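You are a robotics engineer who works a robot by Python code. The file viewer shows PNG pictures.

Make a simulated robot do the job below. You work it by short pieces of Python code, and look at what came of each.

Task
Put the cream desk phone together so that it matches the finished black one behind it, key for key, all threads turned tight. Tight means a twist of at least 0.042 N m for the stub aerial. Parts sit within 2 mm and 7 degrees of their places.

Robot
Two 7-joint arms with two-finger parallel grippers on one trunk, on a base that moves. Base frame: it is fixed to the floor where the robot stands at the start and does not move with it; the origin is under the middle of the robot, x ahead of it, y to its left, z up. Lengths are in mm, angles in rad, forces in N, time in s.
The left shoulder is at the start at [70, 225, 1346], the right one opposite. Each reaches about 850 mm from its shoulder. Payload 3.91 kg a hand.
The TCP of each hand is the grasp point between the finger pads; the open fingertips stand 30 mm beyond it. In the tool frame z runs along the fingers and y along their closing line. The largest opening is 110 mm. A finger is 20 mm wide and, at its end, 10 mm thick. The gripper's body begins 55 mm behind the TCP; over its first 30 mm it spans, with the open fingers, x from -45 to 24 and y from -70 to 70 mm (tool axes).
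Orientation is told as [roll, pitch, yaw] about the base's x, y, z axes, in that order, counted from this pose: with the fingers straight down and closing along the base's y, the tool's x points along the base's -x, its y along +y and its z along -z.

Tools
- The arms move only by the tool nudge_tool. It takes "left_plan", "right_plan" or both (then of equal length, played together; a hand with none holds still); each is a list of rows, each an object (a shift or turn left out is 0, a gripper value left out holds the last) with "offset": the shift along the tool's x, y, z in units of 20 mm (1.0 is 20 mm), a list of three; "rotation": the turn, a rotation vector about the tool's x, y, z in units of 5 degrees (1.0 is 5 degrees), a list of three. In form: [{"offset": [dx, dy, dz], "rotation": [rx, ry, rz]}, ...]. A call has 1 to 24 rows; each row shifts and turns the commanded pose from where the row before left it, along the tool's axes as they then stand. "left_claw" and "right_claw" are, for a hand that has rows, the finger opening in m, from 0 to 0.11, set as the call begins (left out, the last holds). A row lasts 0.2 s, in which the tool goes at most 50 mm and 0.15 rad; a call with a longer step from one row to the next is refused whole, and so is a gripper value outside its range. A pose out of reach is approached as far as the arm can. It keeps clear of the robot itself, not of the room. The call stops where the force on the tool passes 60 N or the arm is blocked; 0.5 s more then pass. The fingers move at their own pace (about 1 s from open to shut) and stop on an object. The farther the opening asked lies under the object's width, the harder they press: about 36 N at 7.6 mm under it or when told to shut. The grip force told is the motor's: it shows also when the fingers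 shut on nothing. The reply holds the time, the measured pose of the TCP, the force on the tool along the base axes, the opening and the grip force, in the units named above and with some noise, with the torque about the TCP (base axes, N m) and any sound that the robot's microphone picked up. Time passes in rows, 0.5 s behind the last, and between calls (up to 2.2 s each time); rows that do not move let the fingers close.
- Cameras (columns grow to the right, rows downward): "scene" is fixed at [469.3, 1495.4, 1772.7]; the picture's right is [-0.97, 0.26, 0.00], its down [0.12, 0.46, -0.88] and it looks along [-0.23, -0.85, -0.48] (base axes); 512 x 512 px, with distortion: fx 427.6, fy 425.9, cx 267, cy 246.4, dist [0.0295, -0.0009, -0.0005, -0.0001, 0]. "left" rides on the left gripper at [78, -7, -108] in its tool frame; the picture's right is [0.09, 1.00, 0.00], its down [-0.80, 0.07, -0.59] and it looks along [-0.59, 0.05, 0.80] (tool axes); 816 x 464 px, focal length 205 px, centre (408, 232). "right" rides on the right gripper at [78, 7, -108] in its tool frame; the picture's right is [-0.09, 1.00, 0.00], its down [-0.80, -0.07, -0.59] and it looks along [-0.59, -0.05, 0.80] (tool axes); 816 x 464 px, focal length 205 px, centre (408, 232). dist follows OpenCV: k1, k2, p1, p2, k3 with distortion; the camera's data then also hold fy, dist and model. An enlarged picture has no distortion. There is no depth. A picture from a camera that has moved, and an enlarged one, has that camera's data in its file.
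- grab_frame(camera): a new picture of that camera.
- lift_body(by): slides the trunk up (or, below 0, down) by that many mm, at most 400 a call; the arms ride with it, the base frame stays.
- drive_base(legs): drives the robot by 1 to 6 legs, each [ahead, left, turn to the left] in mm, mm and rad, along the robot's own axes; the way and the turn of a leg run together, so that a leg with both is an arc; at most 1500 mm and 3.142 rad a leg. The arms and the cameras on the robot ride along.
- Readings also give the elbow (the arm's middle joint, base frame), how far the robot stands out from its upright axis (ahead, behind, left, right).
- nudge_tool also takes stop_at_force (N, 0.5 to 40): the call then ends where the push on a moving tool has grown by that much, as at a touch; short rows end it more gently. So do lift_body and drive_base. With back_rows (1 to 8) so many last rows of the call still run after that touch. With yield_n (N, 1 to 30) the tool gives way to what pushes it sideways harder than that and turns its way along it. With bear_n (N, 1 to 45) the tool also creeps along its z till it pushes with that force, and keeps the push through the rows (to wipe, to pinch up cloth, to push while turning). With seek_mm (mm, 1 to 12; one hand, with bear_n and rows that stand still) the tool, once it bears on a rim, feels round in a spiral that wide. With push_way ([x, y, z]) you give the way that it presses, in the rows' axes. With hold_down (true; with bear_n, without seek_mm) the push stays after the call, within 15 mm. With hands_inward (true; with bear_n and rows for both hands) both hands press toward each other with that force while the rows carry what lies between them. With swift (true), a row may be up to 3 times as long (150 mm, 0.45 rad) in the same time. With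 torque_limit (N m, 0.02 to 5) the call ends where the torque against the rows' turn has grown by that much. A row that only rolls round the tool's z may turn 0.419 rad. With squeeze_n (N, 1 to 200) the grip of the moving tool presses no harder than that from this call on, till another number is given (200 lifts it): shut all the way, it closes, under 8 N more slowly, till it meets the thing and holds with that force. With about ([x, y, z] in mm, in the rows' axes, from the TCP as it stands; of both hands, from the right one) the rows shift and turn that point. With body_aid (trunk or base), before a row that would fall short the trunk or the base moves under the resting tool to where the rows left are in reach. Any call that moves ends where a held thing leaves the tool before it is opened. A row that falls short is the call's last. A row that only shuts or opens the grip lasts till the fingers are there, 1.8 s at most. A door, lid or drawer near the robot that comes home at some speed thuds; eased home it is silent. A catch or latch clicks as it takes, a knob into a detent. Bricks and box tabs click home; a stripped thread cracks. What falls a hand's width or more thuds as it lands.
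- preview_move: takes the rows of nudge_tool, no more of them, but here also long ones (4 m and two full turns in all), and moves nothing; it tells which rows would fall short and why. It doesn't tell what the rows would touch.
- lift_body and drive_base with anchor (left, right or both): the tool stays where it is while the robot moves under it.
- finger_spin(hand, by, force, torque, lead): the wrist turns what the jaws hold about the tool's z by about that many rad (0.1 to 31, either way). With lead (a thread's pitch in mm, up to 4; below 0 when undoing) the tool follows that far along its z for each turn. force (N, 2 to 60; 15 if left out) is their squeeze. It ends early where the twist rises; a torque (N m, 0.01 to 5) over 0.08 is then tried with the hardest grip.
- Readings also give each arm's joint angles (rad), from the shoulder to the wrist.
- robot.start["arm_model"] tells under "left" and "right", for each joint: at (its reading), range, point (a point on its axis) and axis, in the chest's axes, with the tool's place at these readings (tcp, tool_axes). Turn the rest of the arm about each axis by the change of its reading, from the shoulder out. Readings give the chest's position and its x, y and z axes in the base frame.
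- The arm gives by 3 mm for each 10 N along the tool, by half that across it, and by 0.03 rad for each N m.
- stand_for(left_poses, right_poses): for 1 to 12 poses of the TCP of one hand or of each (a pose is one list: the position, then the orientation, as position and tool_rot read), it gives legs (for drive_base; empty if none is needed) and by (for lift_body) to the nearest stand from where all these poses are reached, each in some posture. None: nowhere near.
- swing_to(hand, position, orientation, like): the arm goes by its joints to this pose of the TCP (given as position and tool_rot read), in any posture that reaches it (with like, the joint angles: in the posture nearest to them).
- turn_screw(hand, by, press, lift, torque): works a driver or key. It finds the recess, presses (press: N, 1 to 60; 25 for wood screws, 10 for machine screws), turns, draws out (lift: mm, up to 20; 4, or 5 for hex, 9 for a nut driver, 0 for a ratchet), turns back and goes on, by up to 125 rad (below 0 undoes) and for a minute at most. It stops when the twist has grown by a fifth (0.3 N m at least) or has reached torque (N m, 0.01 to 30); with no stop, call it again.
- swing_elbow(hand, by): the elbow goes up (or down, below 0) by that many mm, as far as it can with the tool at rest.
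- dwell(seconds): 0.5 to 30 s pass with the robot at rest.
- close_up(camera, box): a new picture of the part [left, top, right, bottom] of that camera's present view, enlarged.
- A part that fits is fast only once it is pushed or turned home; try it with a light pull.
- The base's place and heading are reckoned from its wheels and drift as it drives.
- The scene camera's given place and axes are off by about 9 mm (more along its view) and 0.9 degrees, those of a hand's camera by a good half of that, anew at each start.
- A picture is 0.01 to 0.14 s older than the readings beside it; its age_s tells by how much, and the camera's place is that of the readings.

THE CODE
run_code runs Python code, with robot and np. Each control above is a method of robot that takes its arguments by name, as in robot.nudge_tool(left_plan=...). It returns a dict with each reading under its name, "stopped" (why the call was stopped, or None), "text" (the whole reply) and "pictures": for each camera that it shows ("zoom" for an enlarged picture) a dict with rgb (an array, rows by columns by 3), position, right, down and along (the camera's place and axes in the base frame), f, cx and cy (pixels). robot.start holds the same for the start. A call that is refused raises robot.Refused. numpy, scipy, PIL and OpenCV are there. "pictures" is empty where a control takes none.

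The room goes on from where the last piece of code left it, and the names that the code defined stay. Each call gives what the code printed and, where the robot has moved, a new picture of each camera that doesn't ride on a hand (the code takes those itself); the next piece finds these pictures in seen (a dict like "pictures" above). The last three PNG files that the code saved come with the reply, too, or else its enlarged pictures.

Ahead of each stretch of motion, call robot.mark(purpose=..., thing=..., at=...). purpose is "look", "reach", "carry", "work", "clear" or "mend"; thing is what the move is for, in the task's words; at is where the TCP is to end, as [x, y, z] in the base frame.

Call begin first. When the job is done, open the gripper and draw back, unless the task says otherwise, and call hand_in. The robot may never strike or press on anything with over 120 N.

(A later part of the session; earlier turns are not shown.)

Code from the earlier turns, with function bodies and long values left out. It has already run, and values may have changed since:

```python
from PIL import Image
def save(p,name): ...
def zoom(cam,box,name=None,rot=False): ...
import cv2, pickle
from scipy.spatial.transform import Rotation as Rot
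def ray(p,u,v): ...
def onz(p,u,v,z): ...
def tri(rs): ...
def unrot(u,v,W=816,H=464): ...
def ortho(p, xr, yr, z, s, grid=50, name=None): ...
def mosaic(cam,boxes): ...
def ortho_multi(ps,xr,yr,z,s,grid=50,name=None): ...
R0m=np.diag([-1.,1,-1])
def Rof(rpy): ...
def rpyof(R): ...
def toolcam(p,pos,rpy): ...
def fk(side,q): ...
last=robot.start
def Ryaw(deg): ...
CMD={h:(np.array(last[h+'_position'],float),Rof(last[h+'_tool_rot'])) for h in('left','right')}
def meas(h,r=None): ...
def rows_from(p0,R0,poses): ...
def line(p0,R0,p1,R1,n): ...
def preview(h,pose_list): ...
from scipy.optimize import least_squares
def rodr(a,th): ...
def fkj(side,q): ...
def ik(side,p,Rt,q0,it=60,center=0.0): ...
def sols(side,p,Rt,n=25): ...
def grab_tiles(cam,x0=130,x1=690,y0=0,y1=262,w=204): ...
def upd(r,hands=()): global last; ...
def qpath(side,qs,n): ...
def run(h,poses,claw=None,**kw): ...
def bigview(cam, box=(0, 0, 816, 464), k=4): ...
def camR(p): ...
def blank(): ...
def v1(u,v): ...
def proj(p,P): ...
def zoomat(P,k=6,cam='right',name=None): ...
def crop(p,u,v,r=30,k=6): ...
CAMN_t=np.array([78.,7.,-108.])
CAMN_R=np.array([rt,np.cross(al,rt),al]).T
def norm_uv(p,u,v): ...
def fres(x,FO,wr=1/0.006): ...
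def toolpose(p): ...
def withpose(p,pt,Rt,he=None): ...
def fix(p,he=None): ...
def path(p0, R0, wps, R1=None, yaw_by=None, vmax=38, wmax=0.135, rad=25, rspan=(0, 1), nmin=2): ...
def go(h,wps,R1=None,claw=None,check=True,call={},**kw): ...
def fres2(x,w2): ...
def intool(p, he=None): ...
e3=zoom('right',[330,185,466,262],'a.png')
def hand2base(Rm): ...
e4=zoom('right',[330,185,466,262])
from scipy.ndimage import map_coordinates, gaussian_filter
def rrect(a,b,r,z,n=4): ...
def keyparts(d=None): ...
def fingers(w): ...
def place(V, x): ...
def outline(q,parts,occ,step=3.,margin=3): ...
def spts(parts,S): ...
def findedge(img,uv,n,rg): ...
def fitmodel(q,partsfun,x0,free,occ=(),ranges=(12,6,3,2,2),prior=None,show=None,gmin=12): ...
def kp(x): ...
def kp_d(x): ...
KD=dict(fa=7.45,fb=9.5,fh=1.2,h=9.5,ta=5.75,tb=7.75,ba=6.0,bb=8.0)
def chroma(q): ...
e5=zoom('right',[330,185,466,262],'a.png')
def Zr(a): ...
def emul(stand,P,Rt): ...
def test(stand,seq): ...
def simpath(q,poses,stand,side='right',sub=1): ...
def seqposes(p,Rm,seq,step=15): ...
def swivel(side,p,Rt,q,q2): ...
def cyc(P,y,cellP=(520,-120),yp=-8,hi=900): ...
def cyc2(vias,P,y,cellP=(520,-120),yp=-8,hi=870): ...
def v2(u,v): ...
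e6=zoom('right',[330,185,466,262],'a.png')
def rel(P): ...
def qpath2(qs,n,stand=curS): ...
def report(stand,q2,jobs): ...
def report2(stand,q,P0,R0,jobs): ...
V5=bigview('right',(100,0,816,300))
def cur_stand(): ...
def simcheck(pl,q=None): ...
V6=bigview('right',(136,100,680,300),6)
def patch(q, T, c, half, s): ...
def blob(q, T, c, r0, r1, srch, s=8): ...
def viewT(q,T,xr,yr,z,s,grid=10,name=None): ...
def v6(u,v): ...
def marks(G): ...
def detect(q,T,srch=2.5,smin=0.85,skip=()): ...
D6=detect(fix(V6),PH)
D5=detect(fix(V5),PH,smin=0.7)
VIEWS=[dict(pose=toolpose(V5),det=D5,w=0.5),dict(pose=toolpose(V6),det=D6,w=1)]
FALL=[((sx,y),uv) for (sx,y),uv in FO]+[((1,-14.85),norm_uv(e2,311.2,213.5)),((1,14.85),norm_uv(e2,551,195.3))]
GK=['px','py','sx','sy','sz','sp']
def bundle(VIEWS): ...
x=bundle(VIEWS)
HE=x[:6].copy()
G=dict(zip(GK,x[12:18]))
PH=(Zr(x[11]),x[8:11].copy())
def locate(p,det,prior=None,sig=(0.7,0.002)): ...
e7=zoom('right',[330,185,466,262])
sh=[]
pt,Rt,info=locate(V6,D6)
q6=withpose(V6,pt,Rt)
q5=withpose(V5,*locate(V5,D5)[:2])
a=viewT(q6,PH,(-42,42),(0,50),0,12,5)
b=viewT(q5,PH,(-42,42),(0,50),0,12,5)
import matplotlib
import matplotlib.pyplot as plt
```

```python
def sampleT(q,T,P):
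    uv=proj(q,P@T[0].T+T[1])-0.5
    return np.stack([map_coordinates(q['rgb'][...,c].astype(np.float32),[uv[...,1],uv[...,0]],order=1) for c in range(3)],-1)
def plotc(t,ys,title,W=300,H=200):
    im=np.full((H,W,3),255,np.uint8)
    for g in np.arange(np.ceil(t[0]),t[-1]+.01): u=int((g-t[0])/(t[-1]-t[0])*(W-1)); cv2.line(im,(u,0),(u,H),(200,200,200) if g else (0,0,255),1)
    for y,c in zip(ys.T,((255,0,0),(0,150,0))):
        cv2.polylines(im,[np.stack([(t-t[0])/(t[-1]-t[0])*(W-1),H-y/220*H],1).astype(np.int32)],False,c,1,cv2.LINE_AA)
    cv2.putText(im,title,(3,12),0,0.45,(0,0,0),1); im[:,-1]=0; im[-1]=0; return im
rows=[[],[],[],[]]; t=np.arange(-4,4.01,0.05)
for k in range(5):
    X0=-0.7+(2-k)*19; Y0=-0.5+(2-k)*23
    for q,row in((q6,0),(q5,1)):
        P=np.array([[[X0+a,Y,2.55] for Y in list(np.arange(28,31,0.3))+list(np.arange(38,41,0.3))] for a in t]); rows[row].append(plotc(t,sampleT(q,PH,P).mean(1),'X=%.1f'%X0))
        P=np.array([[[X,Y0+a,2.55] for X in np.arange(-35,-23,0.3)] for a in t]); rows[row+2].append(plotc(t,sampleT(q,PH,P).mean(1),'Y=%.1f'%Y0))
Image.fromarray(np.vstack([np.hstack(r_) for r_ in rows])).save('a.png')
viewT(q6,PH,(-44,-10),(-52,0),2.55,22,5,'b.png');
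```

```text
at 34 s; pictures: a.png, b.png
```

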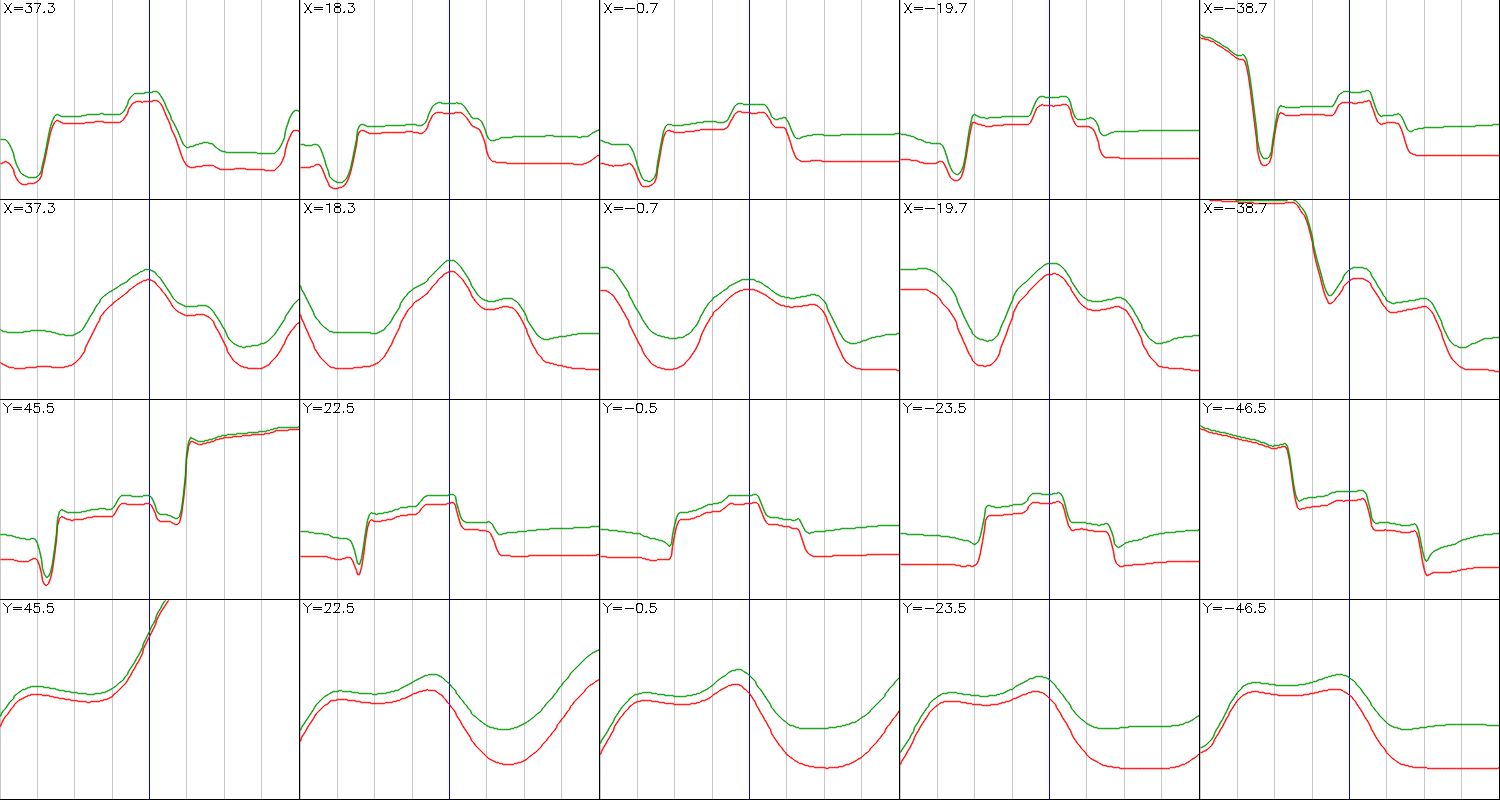

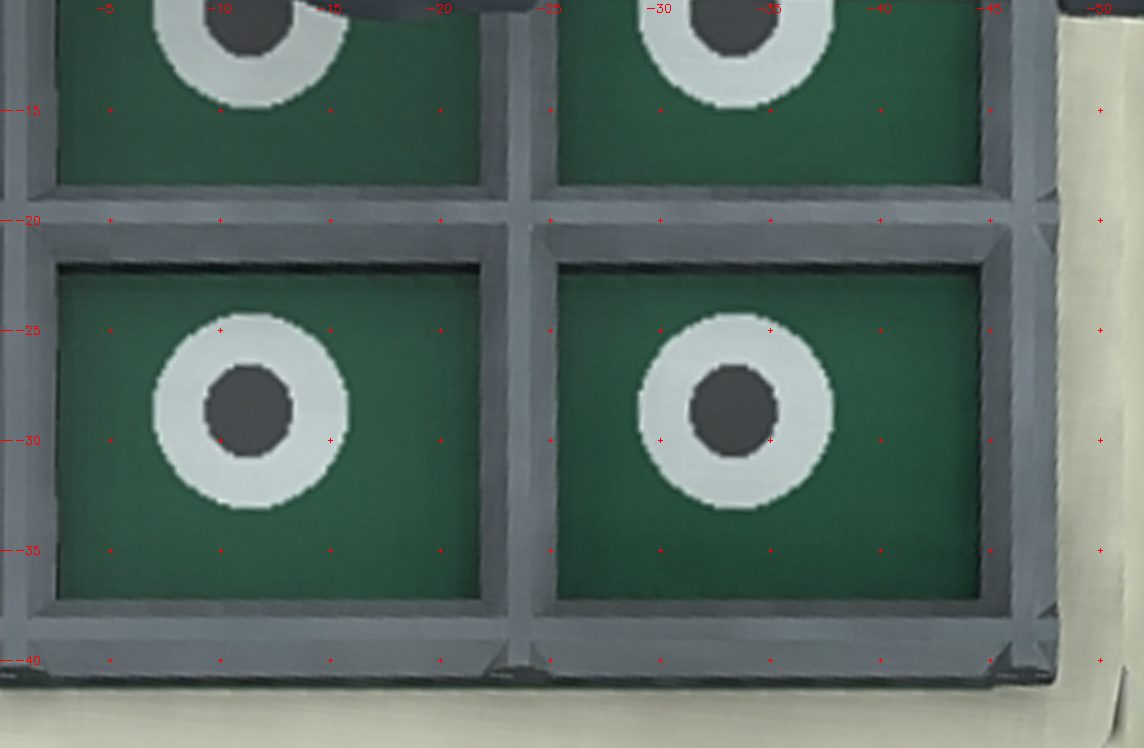

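```python
def bundle(VIEWS):
    n=len(VIEWS)
    def f(x):
        he=x[:6]; out=[]
        Rc=CAMN_R@Rot.from_rotvec(he[3:6]).as_matrix(); t=CAMN_t+he[:3]
        for (sx,y),uv in FALL:
            d=Rc.T@(np.array([sx*x[6],y+np.sign(y)*x[7],30])-t); out+=list((d[:2]/d[2]-uv)*1229/0.4)
        out+=list(he[3:]/0.008)+[(x[7]-0.6)/0.15,(x[13]-22.41)/0.01]
        M,_=marks(dict(zip(GK,x[12:18]))); W=M@Zr(x[11]).T+x[8:11]
        for i,v in enumerate(VIEWS):
            dd=x[18+6*i:24+6*i]; pt=v['pose'][0]+dd[:3]; Rt=Rot.from_rotvec(dd[3:]).as_matrix()@v['pose'][1]
            d=(W[[a[0] for a in v['det']]]-(pt+Rt@t))@(Rt@Rc)
            out+=list(((d[:,:2]/d[:,2:]-np.array([a[1] for a in v['det']]))*1229/0.4*v['w']).ravel())
            out+=list(dd[:3]/0.7)+list(dd[3:]/0.002)
        return np.array(out)
    x0=np.r_[HE,9.6,0.6,PH[1],np.arctan2(PH[0][1,0],PH[0][0,0]),[G[k] for k in GK],np.zeros(6*n)]
    s=least_squares(f,x0,loss='soft_l1',x_scale='jac'); sd=np.sqrt(np.diag(np.linalg.pinv(s.jac.T@s.jac))); x=s.x
    print('HE',x[:3],x[3:6]*1000,'sd',sd[:3],sd[3:6]*1000,'finger',x[6:8]); print('PH',x[8:11],np.degrees(x[11]),'sd',sd[8:11]); print('G',x[12:18],'rms',np.sqrt(np.mean(s.fun**2)))
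    return x
def adopt(x):
    global HE,G,PH
    HE=x[:6].copy(); G=dict(zip(GK,x[12:18])); PH=(Zr(x[11]),x[8:11].copy())
adopt(bundle(VIEWS))
LAY=[['1','2','3','CALL'],['4','5','6','RDL'],['7','8','9','MUTE'],['*','0','#','END']]
CELL={LAY[r_][c_]:(r_,c_) for r_ in range(4) for c_ in range(4)}
PLACED=[]
def cellloc(k): r_,c_=CELL[k]; return np.array([-0.68+(1.5-r_)*19,-0.69+(1.5-c_)*23,0.])
def pyaw(): return np.degrees(np.arctan2(PH[0][1,0],PH[0][0,0]))
def target(loc,kx,h):
    # kx: pose of the held part in the hand frame (x,y,z,yaw); returns the tool pose that puts it h above loc
    Hh=PH[0]@Zr(-kx[3]); return PH[0]@(loc+[0,0,h])+PH[1]-Hh@np.array(kx[:3]),Hh@R0m
def phoneview(k=6,extra=()):
    g=robot.grab_frame(camera='right')['pictures']['right']
    P=np.array([[x_,y_,0] for x_ in(-42,42) for y_ in(-50,98)]+list(extra))@PH[0].T+PH[1]
    uv=proj(fix(g),P); lo=np.clip(uv.min(0)-4,0,[816-137,464-78]).astype(int); hi=np.minimum(uv.max(0)+4,[816,305]).astype(int); hi=np.maximum(hi,lo+[137,78])
    return bigview('right',(lo[0],lo[1],hi[0],hi[1]),k)
def look(w=1,extra=(),guess=None):
    V=phoneview(extra=extra); skip=[('d',)+CELL[k] for k in PLACED]
    pose=toolpose(V)
    det=detect(withpose(V,*(guess or pose)),PH,skip=skip)
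    pt,Rt,info=locate(V,det)
    det=detect(withpose(V,pt,Rt),PH,srch=1.0,skip=skip); det=[d for d in det if np.abs(d[3]).max()<0.6]
    pt,Rt,info=locate(V,det); print('  look',pt,Rot.from_matrix(Rt@R0m).as_euler('xyz')*[1000,1000,57.296],info,'vs CMD',pt-CMD['right'][0])
    VIEWS.append(dict(pose=pose,det=det,w=w))
    return withpose(V,pt,Rt),pt,Rt,info
def keyerr(loc,kx,pt,Rt):
    Hh=Rt@R0m; d=PH[0].T@(pt+Hh@np.array(kx[:3])-PH[1])-loc
    e=Rot.from_matrix(PH[0].T@Hh@Zr(kx[3])).as_euler('xyz'); return d,np.degrees(e)
kx=fitmodel(chroma(intool(e7)),kp,[1,0,-34.7,0],[0,3],fingers(15.8),ranges=(6,3,2,2))[0]; print(kx)
pt,Rt,info=locate(V6,D6); CMD['right']=(pt,Rt)
tp,tR=target(cellloc('END'),kx,4.5); print(tp)
r=go('right',[tp+[0,0,15],tp],tR,vmax=16,rspan=(0,0.6))
q,pt,Rt,info=look(); print(keyerr(cellloc('END'),kx,pt,Rt))
zoom('right',[330,175,466,252],'a.png',True);
```

```text
HE [ 4.38  4.7  -4.11] [-1.53 -2.8  -3.09] sd [0.28 0.25 0.23] [1.86 1.43 0.53] finger [9.66 0.64]
PH [ 513.24 -106.72  810.22] -7.713590542755581 sd [0.69 0.68 0.69]
G [18.46 22.41  0.47 76.89  0.01  5.84] rms 0.3197734814150505
[  1.06   0.   -34.7    0.01]
[ 478.55 -137.53  849.42]
right pos [ 477.7 -138.2  846.8] err [-0.85 -0.67 -2.62] rot err [ 0.85 -1.13  2.65] F [-0.2, -0.5, 0.3] w 15.8 gf 10.0 stop None t 35.2
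  look [ 478.96 -138.34  848.61] [-0.4  -2.36 -8.09] {'n': 55, 'rms': 0.22, 'd': array([ 0.78, -0.35,  0.84]), 'dr': array([0.8, 1. , 0.1]), 'sd': array([0.07, 0.04, 0.11])} vs CMD [ 0.41 -0.81 -0.8 ]
(array([ 0.6 , -0.76,  3.7 ]), array([-0.02, -0.14,  0.08]))
at 35 s; pictures: scene, a.png
```

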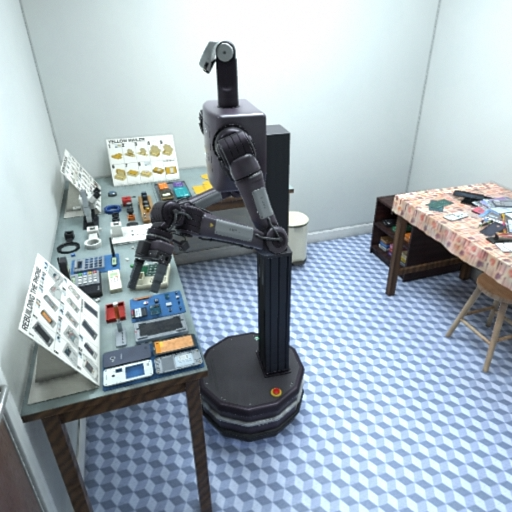

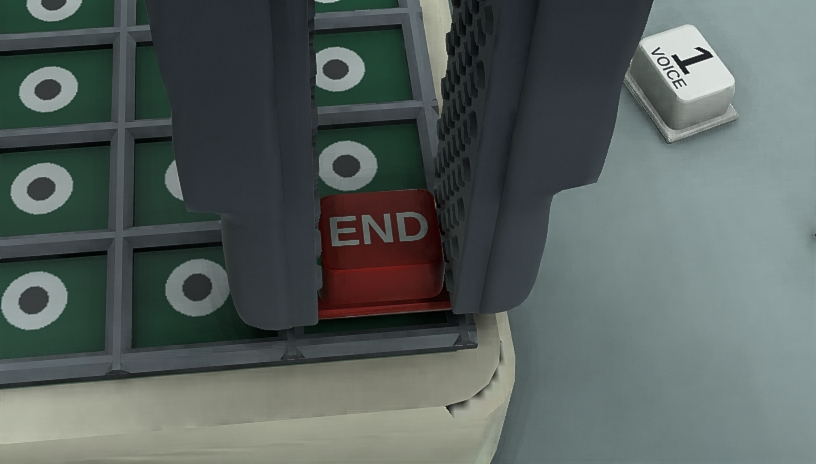

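```python
CMD['right']=(pt,Rt)
tp,tR=target(cellloc('END'),kx,0.5)
r=run('right',[(np.r_[tp[:2],pt[2]-0.8],tR),(tp,tR)])
q,pt,Rt,info=look(); print(keyerr(cellloc('END'),kx,pt,Rt))
e8=zoom('right',[330,175,466,252],'a.png',True); print(fitmodel(chroma(intool(e8)),kp,kx,[0,3],fingers(15.8),ranges=(6,3,2,2)))
```

```text
right pos [ 476.5 -136.8  844.5] err [-2.05  0.73 -0.92] rot err [ 0.85 -1.13  2.65] F [0.6, -0.6, -0.1] w 15.8 gf 9.8 stop None t 36.2
  look [ 478.42 -138.11  845.54] [ 0.47 -3.03 -8.09] {'n': 56, 'rms': 0.23, 'd': array([ 1.38, -1.  ,  0.58]), 'dr': array([-1.1,  0.7,  0.3]), 'sd': array([0.07, 0.04, 0.1 ])} vs CMD [-0.14 -0.58  0.13]
(array([ 0.05, -0.58,  0.63]), array([ 0.03, -0.17,  0.09]))
(array([  1.02,   0.  , -34.7 ,   0.01]), 0.2630505387306886, 65, 0.676923076923077)
at 36 s; pictures: scene, a.png
```

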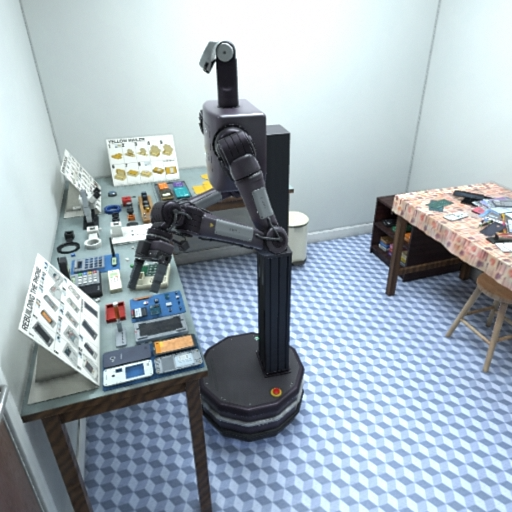

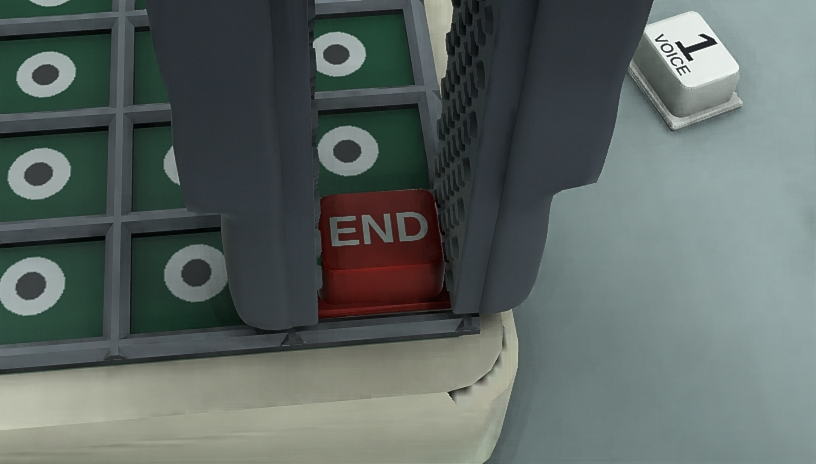

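```python
robot.mark(purpose='clear',thing='END key',at=CMD['right'][0].tolist())
r=run('right',[CMD['right']],claw=27)
PLACED.append('END')
q,pt,Rt,info=look(); print(keyerr(cellloc('END'),kx,pt,Rt))
e9=zoom('right',[330,175,466,252],'a.png',True)
def inT(q,T): return dict(q,position=T[0].T@(q['position']-T[1]),right=T[0].T@q['right'],down=T[0].T@q['down'],along=T[0].T@q['along'])
sh=[]; qq=inT(withpose(e9,pt,Rt),PH)
fo=[(V@(Rt@R0m).T+pt-PH[1])@PH[0] for V in fingers(27)]
x_=fitmodel(chroma(qq),kp,np.r_[cellloc('END'),0],[0,1,3],fo,ranges=(6,3,2,2),show=sh); print(x_,x_[0][:3]-cellloc('END'))
s=zoom('scene',[122,215,202,295]); im=cv2.resize(s['rgb'],(1024,1024),interpolation=cv2.INTER_CUBIC)
pl_,Rl=meas('left')
for P,c in [((0,55,30),(255,0,0)),((0,-55,30),(255,0,0)),((78,-7,-108),(0,255,0))]+[((x,y,z),(255,255,0)) for x in(-45,24) for y in(-70,70) for z in(-55,-85)]:
    u,v=proj(s,pl_+Rl@np.array(P))*2; cv2.circle(im,(int(u),int(v)),4,c,-1)
Image.fromarray(im).save('b.png')
```

```text
right pos [ 476.  -136.7  844. ] err [-2.55  0.83 -1.42] rot err [-1.13 -0.85  2.65] F [-0.5, 0.6, -0.6] w 26.7 gf 0.1 stop None t 37.0
  look [ 477.87 -138.01  845.08] [-1.03 -1.92 -8.09] {'n': 56, 'rms': 0.22, 'd': array([ 1.35, -1.07,  0.58]), 'dr': array([-1.2,  0.9,  0.2]), 'sd': array([0.06, 0.04, 0.09])} vs CMD [-0.68 -0.48 -0.33]
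(array([-0.54, -0.6 ,  0.17]), array([-0.06, -0.11,  0.08]))
(array([-28.6 , -35.02,   0.  ,   0.01]), 0.3702333785058751, 144, 0.7152777777777778) [0.58 0.17 0.  ]
at 37 s; pictures: scene, a.png, b.png
```

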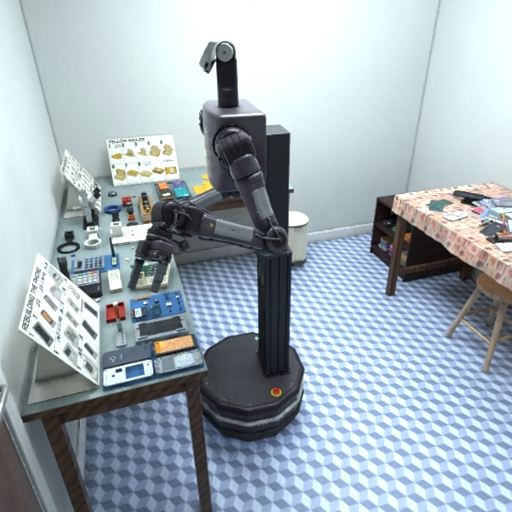

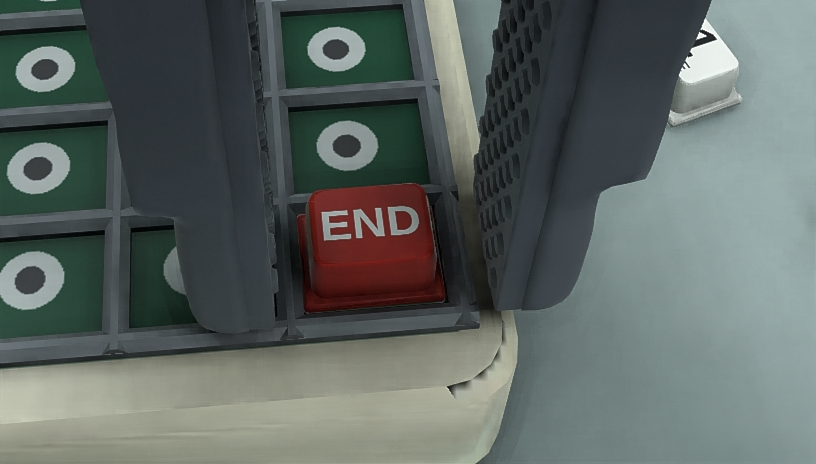

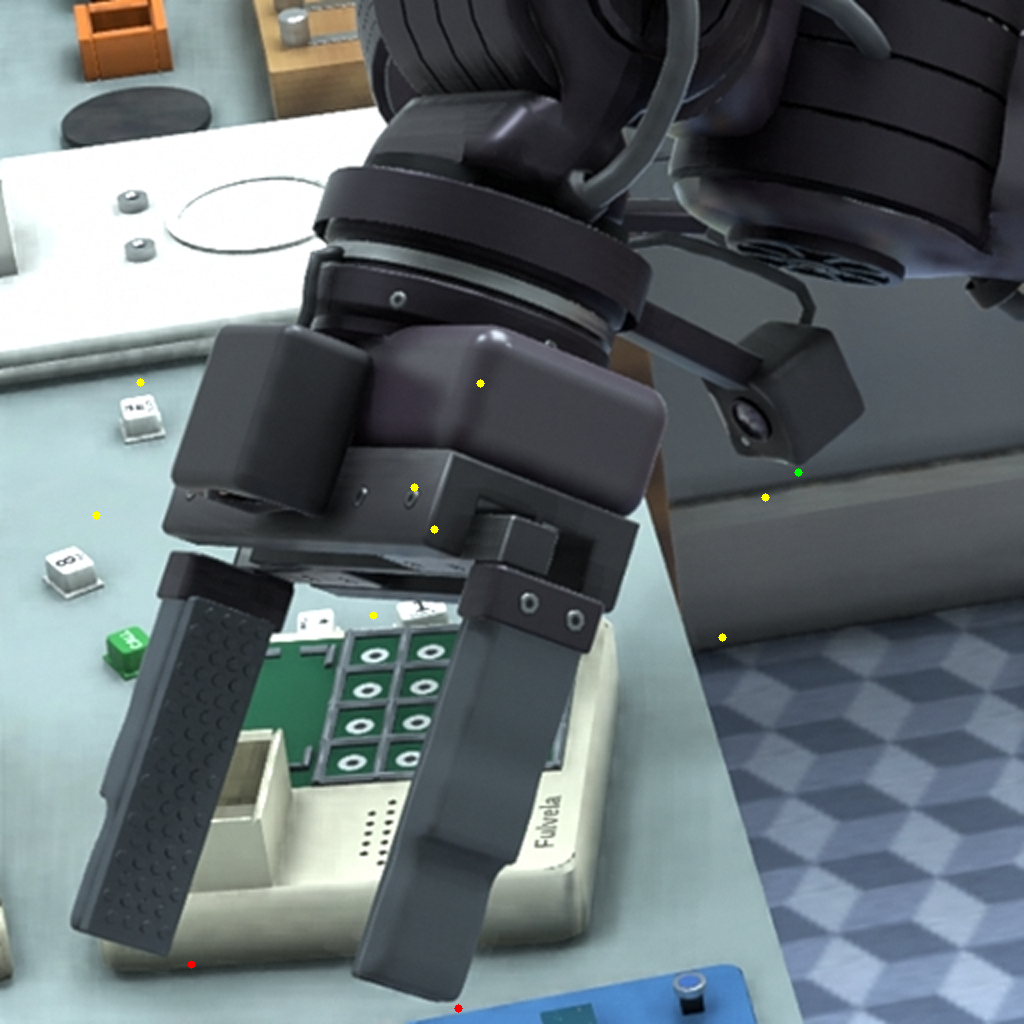

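```python
adopt(bundle(VIEWS))
KEYS={'8':(640,-272,25),'CALL':(617.5,-210,22),'#':(616,-381,2),'2':(575,-256,0),'4':(562,-327,165),'*':(556,-205,179),'6':(542,-374,-18),'1':(520,-206,-80),'7':(516,-252,-12),'5':(480.5,-227,4),'0':(476,-301,165),'MUTE':(478,-389,100)}
q5=withpose(V5,*locate(V5,D5)[:2]); q6=withpose(V6,*locate(V6,D6)[:2])
def coarse(q,x0,occ=(),rng=3.0,st=0.5,yaws=(0,)):
    # search over the table plane for the best outline score
    img=gaussian_filter(q['rgb'].astype(np.float32),(1.2,1.2,0)); gy,gx=np.gradient(img,axis=(0,1)); best=(-1,None)
    for dy_ in yaws:
        x=np.array(x0,float); x[3]+=np.radians(dy_); parts=kp(x); S=outline(q,parts,occ); P=spts(parts,S); n=S[:,4:6]
        d=np.arange(-rng,rng+.01,st); D=np.array([[a,b,0] for a in d for b in d])
        uv=proj(q,P[None]+D[:,None])-0.5; sc=0
        for c in range(3):
            sc=sc+(map_coordinates(gx[...,c],[uv[...,1],uv[...,0]],order=1)*n[:,0]+map_coordinates(gy[...,c],[uv[...,1],uv[...,0]],order=1)*n[:,1])**2
        sc=np.minimum(np.sqrt(sc),12).mean(1); i=sc.argmax()
        if sc[i]>best[0]: best=(sc[i],np.r_[x[:3]+D[i],x[3]])
    return best[1]
def subview(q,P,r=130):
    u,v=proj(q,P); x0=int(max(0,u-r));y0=int(max(0,v-r))
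    return dict(q,rgb=q['rgb'][y0:y0+2*r,x0:x0+2*r],cx=q['cx']-x0,cy=q['cy']-y0)
KP={}; sh=[]
for k,(a,b,c) in KEYS.items():
    q=subview(q5,[a,b,785]); x=coarse(q,[a,b,780,np.radians(c)],rng=2,st=0.4,yaws=(-4,0,4))
    x5,*s5=fitmodel(q,kp,x,[0,1,3],ranges=(2,1.5),show=sh); KP[k]=x5; o='%5s %s %.1f'%(k,x5[:3],np.degrees(x5[3]))
    if k in('2','4','6','1','7','5','0','MUTE'):
        q=subview(q6,[a,b,785]); x=coarse(q,x5,rng=3,st=0.4,yaws=(-2,0,2))
        x6,*s6=fitmodel(q,kp,x,[0,1,3],ranges=(3,2,2),show=sh); o+='  | %s %.1f %s tri %s'%(x6[:3],np.degrees(x6[3]),np.round(s6,2),tri([ray(q5,*proj(q5,x5[:3])),ray(q6,*proj(q6,x6[:3]))])[0]); KP[k]=x6
    print(o)
Image.fromarray(np.vstack([np.hstack([cv2.resize(a,(280,280),interpolation=cv2.INTER_AREA) for a in sh[i*5:i*5+5]]) for i in range(4)])).save('a.png')
```

```text
HE [ 4.27  4.77 -4.16] [-0.88 -3.24 -3.28] sd [0.18 0.2  0.19] [1.11 1.11 0.49] finger [9.65 0.64]
PH [ 512.41 -106.1   809.64] -7.7193630208100465 sd [0.45 0.42 0.42]
G [18.47 22.41  0.45 76.88  0.    5.84] rms 0.47106254484820276
    8 [ 640.16 -271.28  780.  ] 25.7
 CALL [ 618.58 -210.15  780.  ] 25.1
    # [ 617.44 -381.81  780.  ] 7.2
    2 [ 575.11 -255.57  780.  ] -3.4  | [ 575.48 -256.98  780.  ] -4.4 [ 0.21 82.    0.84] tri [ 574.99 -256.43  780.82]
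    4 [ 562.62 -326.44  780.  ] 163.7  | [ 563.13 -327.95  780.  ] 163.0 [ 0.17 85.    0.91] tri [ 562.58 -327.12  780.86]
    * [ 556.42 -205.9   780.  ] 177.3
    6 [ 542.1  -373.71  780.  ] -18.8  | [ 542.67 -375.25  780.  ] -19.9 [ 0.15 88.    0.93] tri [ 542.15 -374.25  780.85]
    1 [ 520.42 -205.05  780.  ] -79.5  | [ 520.8 -206.3  780. ] -81.3 [ 0.35 96.    0.84] tri [ 520.46 -205.95  780.79]
    7 [ 515.37 -250.82  780.  ] -16.3  | [ 515.6  -252.02  780.  ] -14.3 [  0.24 100.     0.81] tri [ 515.36 -251.56  780.7 ]
    5 [ 480.5  -228.17  780.  ] 7.6  | [ 480.56 -228.01  780.  ] 5.6 [  0.25 108.     0.91] tri [ 480.53 -228.06  779.92]
    0 [ 475.14 -301.05  780.  ] 164.7  | [ 475.58 -302.03  780.  ] 163.3 [  0.18 112.     0.96] tri [ 475.33 -301.53  780.61]
 MUTE [ 478.03 -389.6   780.  ] 103.3  | [ 478.09 -390.62  780.  ] 103.7 [  0.37 118.     0.94] tri [ 478.03 -389.94  780.52]
at 37 s; pictures: a.png
```

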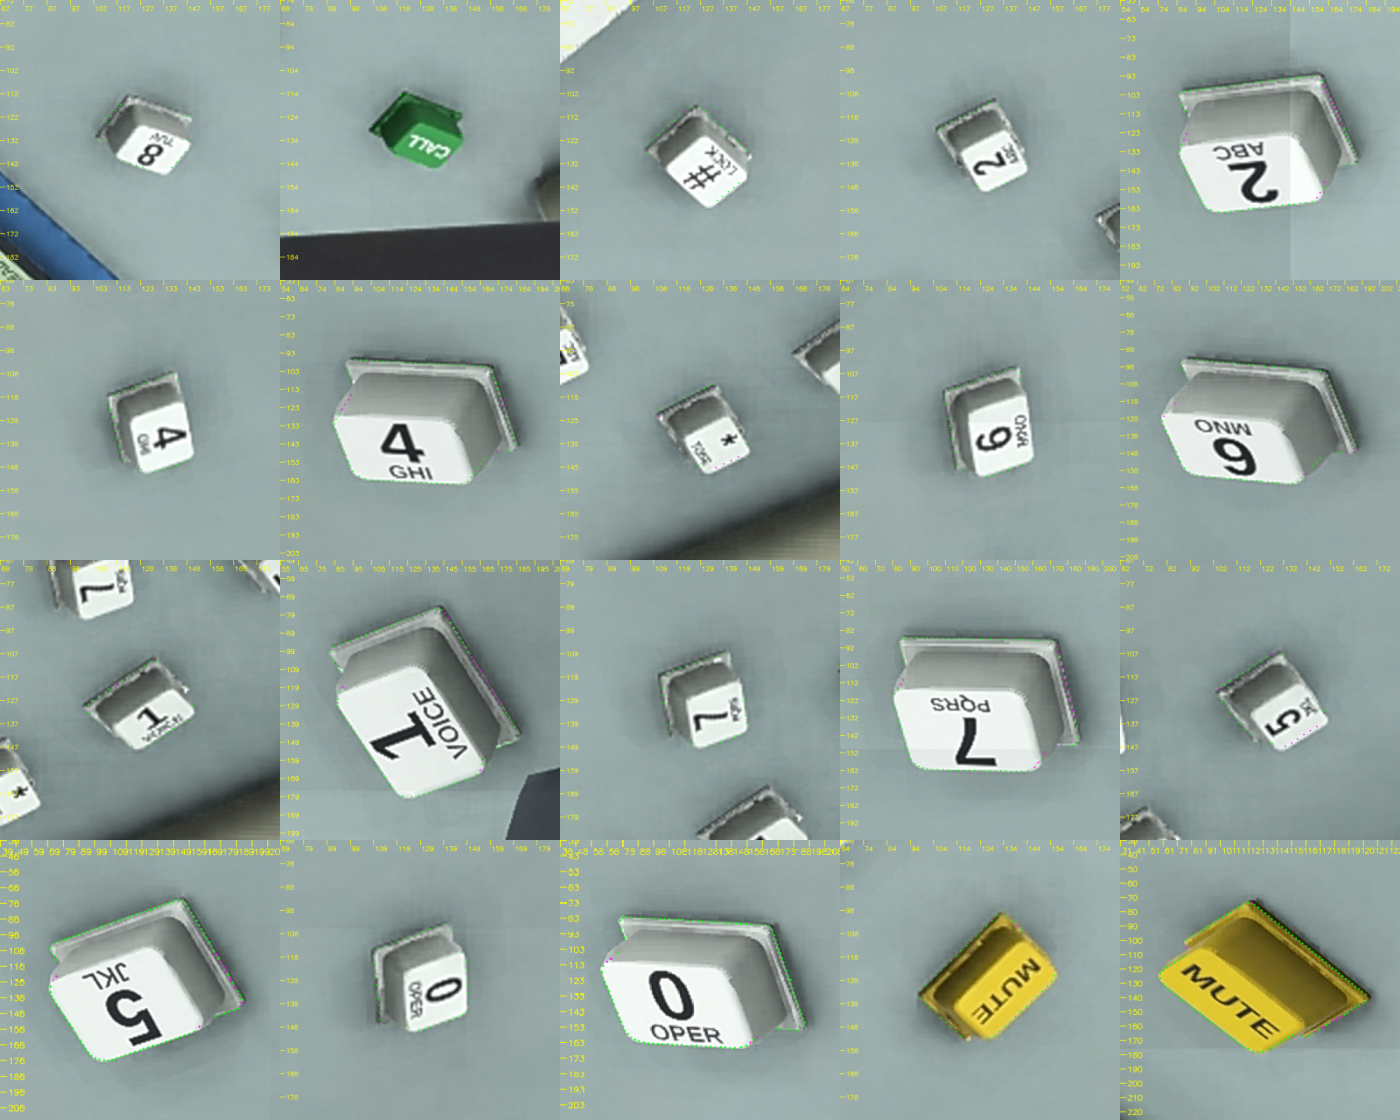

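```python
ZT=780.5
def yawof(Rm): Hh=Rm@R0m; return np.degrees(np.arctan2(Hh[1,0],Hh[0,0]))
YAW=[-8.]   # unwrapped yaw of the right hand
def travel(wps,yaw,claw=None,rspan=(0.12,0.88),rad=25,vmax=36,wmax=0.27,dry=False):
    p0,R0=CMD['right']; y0=YAW[0]+((yawof(R0)-YAW[0]+180)%360-180); dy=np.radians(yaw-y0)
    Rv=Ryaw(y0); pl=path(p0,Rv,wps,Ryaw(yaw),yaw_by=dy,vmax=vmax,wmax=wmax,rad=rad,rspan=rspan)
    pl=[(p,R0@Rv.T@Rm) for p,Rm in pl]     # pure rolls about the tool's z
    simcheck(pl); t=preview('right',pl[:24])['text']
    if dry: print(t[:200]); return
    if 'every row' not in t: raise Exception(t)
    assert len(pl)<=24
    r=run('right',pl,claw); YAW[0]=yaw
    if r['stopped']: raise Exception(r['stopped'])
    return r
def hop(dest,yaw,ztop=868,vias=(),**kw):
    p0=CMD['right'][0]
    return travel([np.r_[p0[:2],ztop]]+[np.array(v,float) for v in vias]+[np.r_[dest[:2],ztop],dest],yaw,**kw)
COL=('END','CALL','RDL','MUTE')
def keyshot(): return zoom('right',[330,178,466,255])
def seekey(k,x0,w,sh,rng=3.,free=(0,1,2,3),yaws=(-3,0,3)):
    e=keyshot(); q=intool(e); occ=fingers(w)
    if k in COL: q=chroma(q)
    x=coarse(q,x0,occ,rng=rng,st=0.3,yaws=yaws)
    x,*s=fitmodel(q,kp,x,[0,1,3],occ,ranges=(3,2),gmin=8)
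    x,*s=fitmodel(q,kp,x,free,occ,ranges=(2,2,1.5),show=sh,gmin=8)
    print('  key',k,x[:3],'yaw %.1f'%np.degrees(x[3]),np.round(s,2)); return x,e,s
def key_in_hand(k,pt,Rt):
    Hh=Rt@R0m; a=KP[k][3]-np.radians(yawof(Rt)); return np.r_[Hh.T@(KP[k][:3]-pt),(a+np.pi)%(2*np.pi)-np.pi]
for k in KP: KP[k][2]=ZT
def reach_key(k,kk,yaw=None,**kw):
    y=np.degrees(KP[k][3])+90*kk; y=(y+120)%360-120 if yaw is None else yaw
    robot.mark(purpose='reach',thing=k+' key',at=[float(KP[k][0]),float(KP[k][1]),ZT+35])
    hop(np.r_[KP[k][:2],ZT+48],y,**kw)
    sh=[]; pt,Rt=toolpose(keyshot()); pt=(pt+meas('right')[0]+CMD['right'][0])/3
    x0=key_in_hand(k,pt,Rt); print('  expect',x0[:3],np.degrees(x0[3]))
    x,e,s=seekey(k,x0,last['right_width'],sh); return x,sh
CMD['right']=(pt+[-0.8,0.6,-0.6],Rt)
x,sh=reach_key('7',0)
q,pt,Rt,info=look(); print('table z',(pt+Rt@R0m@x[:3]))
Image.fromarray(np.hstack(sh)).save('a.png')
Image.fromarray(viewT(q,PH,(-45,45),(-55,55),9.6,7,10)).save('b.png')
```

```text
sim n 7 True mg 0.35 j 2 elb [  18. -209. -296.] q6@cam -1.5 end [-0.23 -0.05  0.07  1.63  0.18 -1.4  -0.01]
right pos [ 514.9 -250.8  829.3] err [-0.7   1.22  0.8 ] rot err [-3.8   2.02 -0.23] F [-0.3, 0.5, 0.2] w 26.7 gf 0.1 stop None t 38.8
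  expect [  0.25  -0.5  -48.73] 0.14440661726575132
  key 7 [ -0.37   0.16 -48.56] yaw 0.1 [  0.23 146.     1.  ]
  look [ 515.37 -251.44  829.7 ] [ -5.88  -1.43 -14.37] {'n': 48, 'rms': 0.39, 'd': array([-0.43, -0.54, -0.19]), 'dr': array([-1.2,  0.9,  0.5]), 'sd': array([0.06, 0.04, 0.1 ])} vs CMD [-0.23  0.58  1.2 ]
table z [ 515.05 -251.48  781.14]
at 39 s; pictures: scene, a.png, b.png
```

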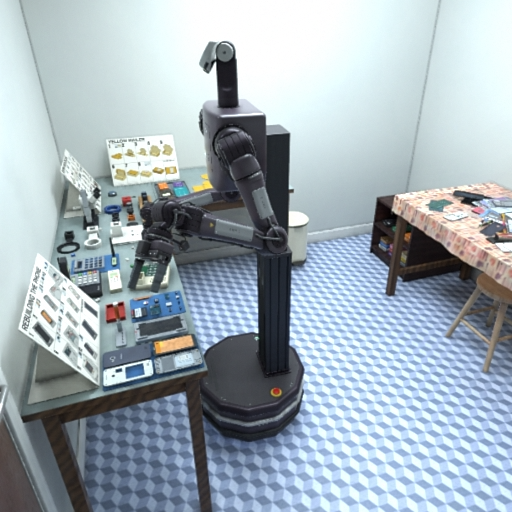

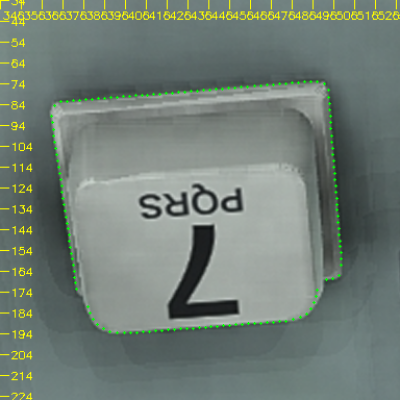

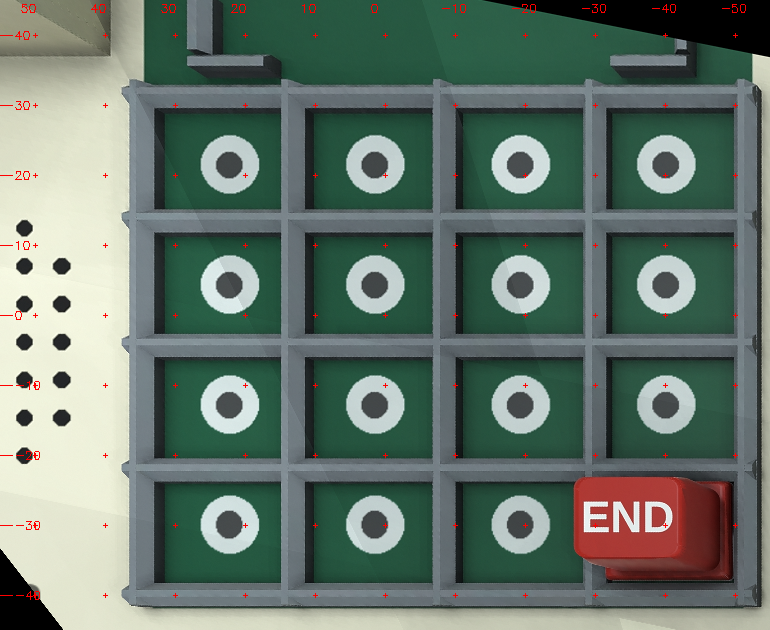

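```python
def seat(k,q,pt,Rt,sh,free=(0,1,3)):
    qq=subview(inT(q,PH),cellloc(k)+[0,0,5],150); occ=[(V@(Rt@R0m).T+pt-PH[1])@PH[0] for V in fingers(last['right_width'])]
    occ+=[place(V,np.r_[cellloc(j),0]) for j in PLACED if j!=k for V in keyparts()[1:]]
    if k in COL: qq=chroma(qq)
    return fitmodel(qq,lambda x:kp(x)[1:],np.r_[cellloc(k),0],free,occ+[place(keyparts()[0],np.r_[cellloc(k),0])],ranges=(6,3,2,2),show=sh),qq
sh=[]; (xa,*s_),qa=seat('END',q,pt,Rt,sh); print(xa[:3]-cellloc('END'),s_)
xb=x_[0]; print('two-view END',tri([ray(qa,*proj(qa,xa[:3]+[0,0,9])),ray(qq,*proj(qq,xb[:3]+[0,0,9]))])[0]-[0,0,9]-cellloc('END'))
def grip(k,x,g=4.8):
    # x: the key in the hand frame now; g: how deep the fingertips go below its top
    p0,R0=CMD['right']; Hh=R0@R0m
    d=np.array([x[0],x[1],x[2]+KD['h']-g+30]); R1=R0@Rot.from_rotvec([0,0,-x[3]]).as_matrix()
    r=run('right',[(p0+Hh@(d*[1,1,0.45]),R1),(p0+Hh@(d*[1,1,0.88]),R1),(p0+Hh@d,R1)])
    assert not r['stopped']
    sh=[]; a0=np.radians(90*round(np.degrees(x[3])/90))
    x1,e,s=seekey(k,[0,0,-30-KD['h']+g,0],r['right_width'],sh,rng=1.8)
    return x1,sh
KK=[0]
def kp(x): return [place(V@Zr(-KK[0]*np.pi/2).T,x) for V in keyparts()]
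def key_in_hand(k,pt,Rt):
    Hh=Rt@R0m; a=KP[k][3]+KK[0]*np.pi/2-np.radians(yawof(Rt)); return np.r_[Hh.T@(KP[k][:3]-pt),(a+np.pi)%(2*np.pi)-np.pi]
def shut(k,x1,sh):
    assert abs(x1[0])<2.5 and abs(x1[1])<1.8 and -37.6<x1[2]<-33.3, x1
    r=run('right',[CMD['right']],claw=0,squeeze_n=12)
    w=r['right_width']; assert abs(w-(15.8 if KK[0]%2==0 else 11.8))<1.0 and r['right_finger_force']>6
    x2,e,s=seekey(k,[x1[0],0,x1[2],0],w,sh,rng=0.6,free=(0,3),yaws=(0,))
    x2[1]=0; return x2
x1,sh2=grip('7',x); kx=shut('7',x1,sh2)
Image.fromarray(np.hstack(sh+sh2)).save('a.png')
```

```text
[ 0.5  -0.62  0.  ] [0.12505593938702467, 95, 0.8631578947368421]
two-view END [ 0.85  0.04 -0.76]
right pos [ 514.4 -251.   814.2] err [-0.91  0.79 -0.54] rot err [-3.8   2.01 -2.05] F [-1.1, -0.6, 0.5] w 26.7 gf 0.1 stop None t 39.7
  key 7 [ -0.97  -0.29 -33.93] yaw 0.3 [  0.23 158.     0.98]
right pos [ 514.5 -250.7  814. ] err [-0.81  1.09 -0.74] rot err [-2.09  4.68 -3.04] F [-0.1, 0.5, 0.5] w 15.9 gf 10.2 stop None t 41.3
  key 7 [ -1.3    0.18 -33.93] yaw 0.0 [ 0.23 73.    0.99]
at 41 s; pictures: scene, a.png
```

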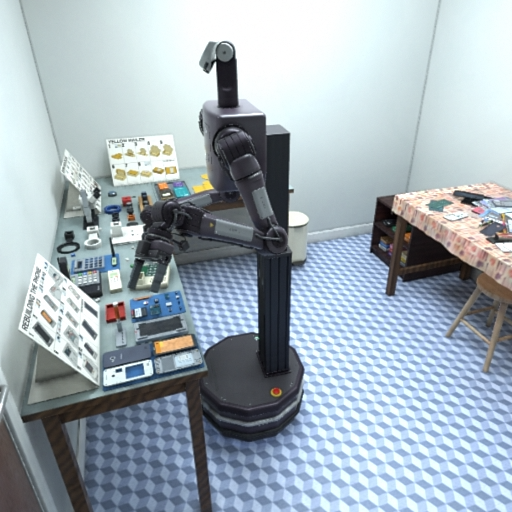

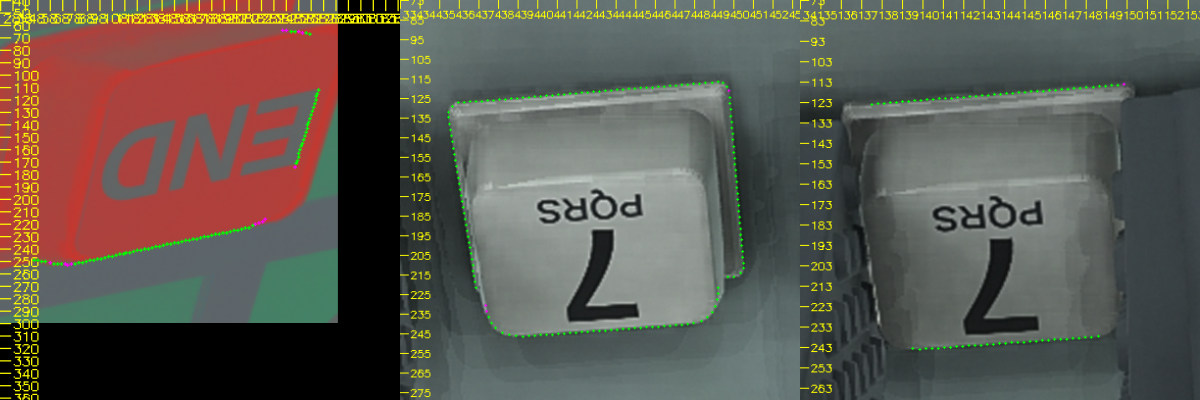

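```python
def ktarget(k,kx,h):
    return target(cellloc(k),np.r_[kx[:3],kx[3]-KK[0]*np.pi/2],h)
def kerr(k,kx,pt,Rt):
    d,e=keyerr(cellloc(k),np.r_[kx[:3],kx[3]-KK[0]*np.pi/2],pt,Rt); print('  off cell',d,'deg',e); return d,e
def carry(k,kx,h,yaw=None,**kw):
    tp,tR=ktarget(k,kx,h); y=yawof(tR); y=(y+120)%360-120 if yaw is None else yaw+((y-yaw+180)%360-180)
    robot.mark(purpose='carry',thing=k+' key',at=(tp-[0,0,h]).tolist())
    r=hop(tp,y,ztop=kw.pop('ztop',874),**kw); assert r['right_finger_force']>6 and r['right_width']>10
    q,pt,Rt,info=look(); sh=[]
    x2,e,s=seekey(k,kx,r['right_width'],sh,rng=0.3,free=(0,3),yaws=(0,))
    d,e=kerr(k,kx,pt,Rt); CMD['right']=(pt,Rt)
    return x2,d,sh
def lower(k,kx,h):
    tp,tR=ktarget(k,kx,h); p0=CMD['right'][0]
    r=run('right',[(np.r_[tp[:2],p0[2]+(tp[2]-p0[2])*0.3],tR),(tp,tR)]); assert not r['stopped']
    q,pt,Rt,info=look(); return kerr(k,kx,pt,Rt)[0]
def release(k,name='b.png',w=27):
    robot.mark(purpose='clear',thing=k+' key',at=CMD['right'][0].tolist())
    r=run('right',[CMD['right']],claw=w); PLACED.append(k)
    q,pt,Rt,info=look(); CMD['right']=(pt,Rt)
    e=zoom('right',[345,178,481,255]); qq=inT(withpose(e,pt,Rt),PH); im=e['rgb'].copy()
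    for j in PLACED:
        U=proj(qq,rrect(KD['ta'],KD['tb'],2,KD['h'])+cellloc(j)); cv2.polylines(im,[(U*16).astype(np.int32)],True,(0,255,255),1,cv2.LINE_AA,4)
    return im[::-1,::-1][100:,200:700]
x2,d,sh=carry('7',kx,5.5)
assert np.abs(d[:2]).max()<3 and abs(x2[0]-kx[0])<0.5
d=lower('7',kx,0.8)
assert np.abs(d[:2]).max()<1.0
Image.fromarray(release('7')).save('a.png')
```

```text
sim n 9 True mg 0.35 j 2 elb [  17. -210. -295.] q6@cam -1.53 end [-0.14  0.04 -0.52  1.61  0.33 -1.46  0.33]
right pos [507.7 -71.9 848.9] err [-0.45 -0.49 -0.16] rot err [-3.93  0.46 -3.68] F [0.3, -0.4, 0.0] w 15.8 gf 10.2 stop None t 43.6
  look [507.72 -70.87 848.87] [-5.61 -4.08 -8.07] {'n': 53, 'rms': 0.22, 'd': array([ 0.94, -0.41, -0.13]), 'dr': array([-1.3, -0.4, -1.9]), 'sd': array([0.04, 0.04, 0.04])} vs CMD [-0.43  0.54 -0.19]
  key 7 [ -1.51   0.27 -33.93] yaw -0.5 [ 0.21 77.    0.68]
  off cell [-0.36  0.29  5.3 ] deg [-0.32 -0.23 -0.32]
right pos [508.  -69.6 845.8] err [-0.15  1.81  1.44] rot err [3.9  6.54 4.32] F [-1.3, 0.6, 4.9] w 15.9 gf 10.6 stop None t 44.1
  look [508.7  -71.47 845.73] [ 3.46  4.39 -7.54] {'n': 53, 'rms': 0.23, 'd': array([-1.56, -0.9 ,  1.36]), 'dr': array([-0.8,  0.7,  0.1]), 'sd': array([0.04, 0.04, 0.04])} vs CMD [ 0.55 -0.06  1.37]
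  off cell [0.4  0.13 2.18] deg [0.2  0.25 0.21]
right pos [508.5 -69.7 845.8] err [0.35 1.71 1.44] rot err [3.04 7.66 4.32] F [0.3, 0.4, 0.0] w 27.0 gf 0.2 stop None t 45.3
  look [509.22 -71.47 845.56] [ 1.53  6.91 -7.56] {'n': 45, 'rms': 0.25, 'd': array([-0.24, -0.76, -0.09]), 'dr': array([-0.3, -1.3, -1.2]), 'sd': array([0.04, 0.04, 0.04])} vs CMD [ 1.07 -0.06  1.2 ]
at 45 s; pictures: scene, a.png
```

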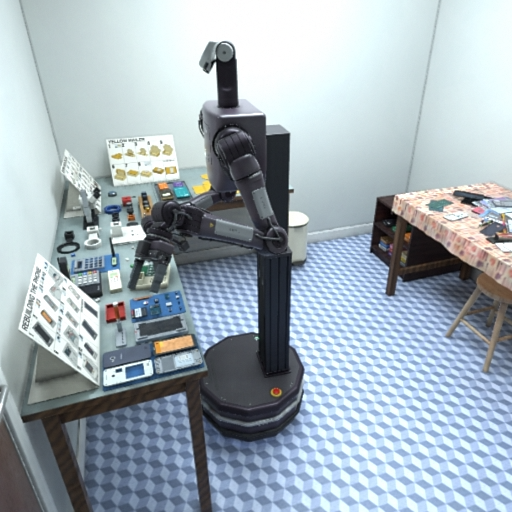

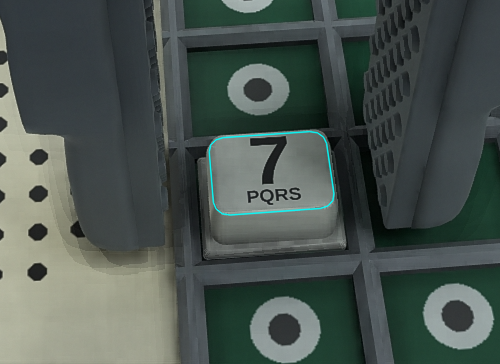

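```python
pt,Rt=CMD['right']; e=keyshot(); qq=inT(withpose(e,pt,Rt),PH); sh=[]
occ=[(V@(Rt@R0m).T+pt-PH[1])@PH[0] for V in fingers(27)]
wall=np.array([[cellloc('7')[0]-9.5+a,cellloc('7')[1]+b,c] for a,c in((-1.8,0),(1.8,1.0),(0.5,2.6),(-0.5,2.6)) for b in(-13,13)])
for fr in ((0,1,3),(0,1,2,3)):
    x_=fitmodel(qq,kp,np.r_[cellloc('7'),0],fr,occ+[wall],ranges=(3,2,2),show=sh,gmin=8); print(x_[0][:3]-cellloc('7'),x_[1:])
Image.fromarray(np.hstack(sh)).save('a.png')
```

```text
[ 0.6  -0.04  0.  ] (0.3060240018581123, 157, 0.6751592356687898)
[ 1.51 -0.05 -1.47] (0.35024348279048473, 154, 0.6428571428571429)
at 45 s; pictures: a.png
```

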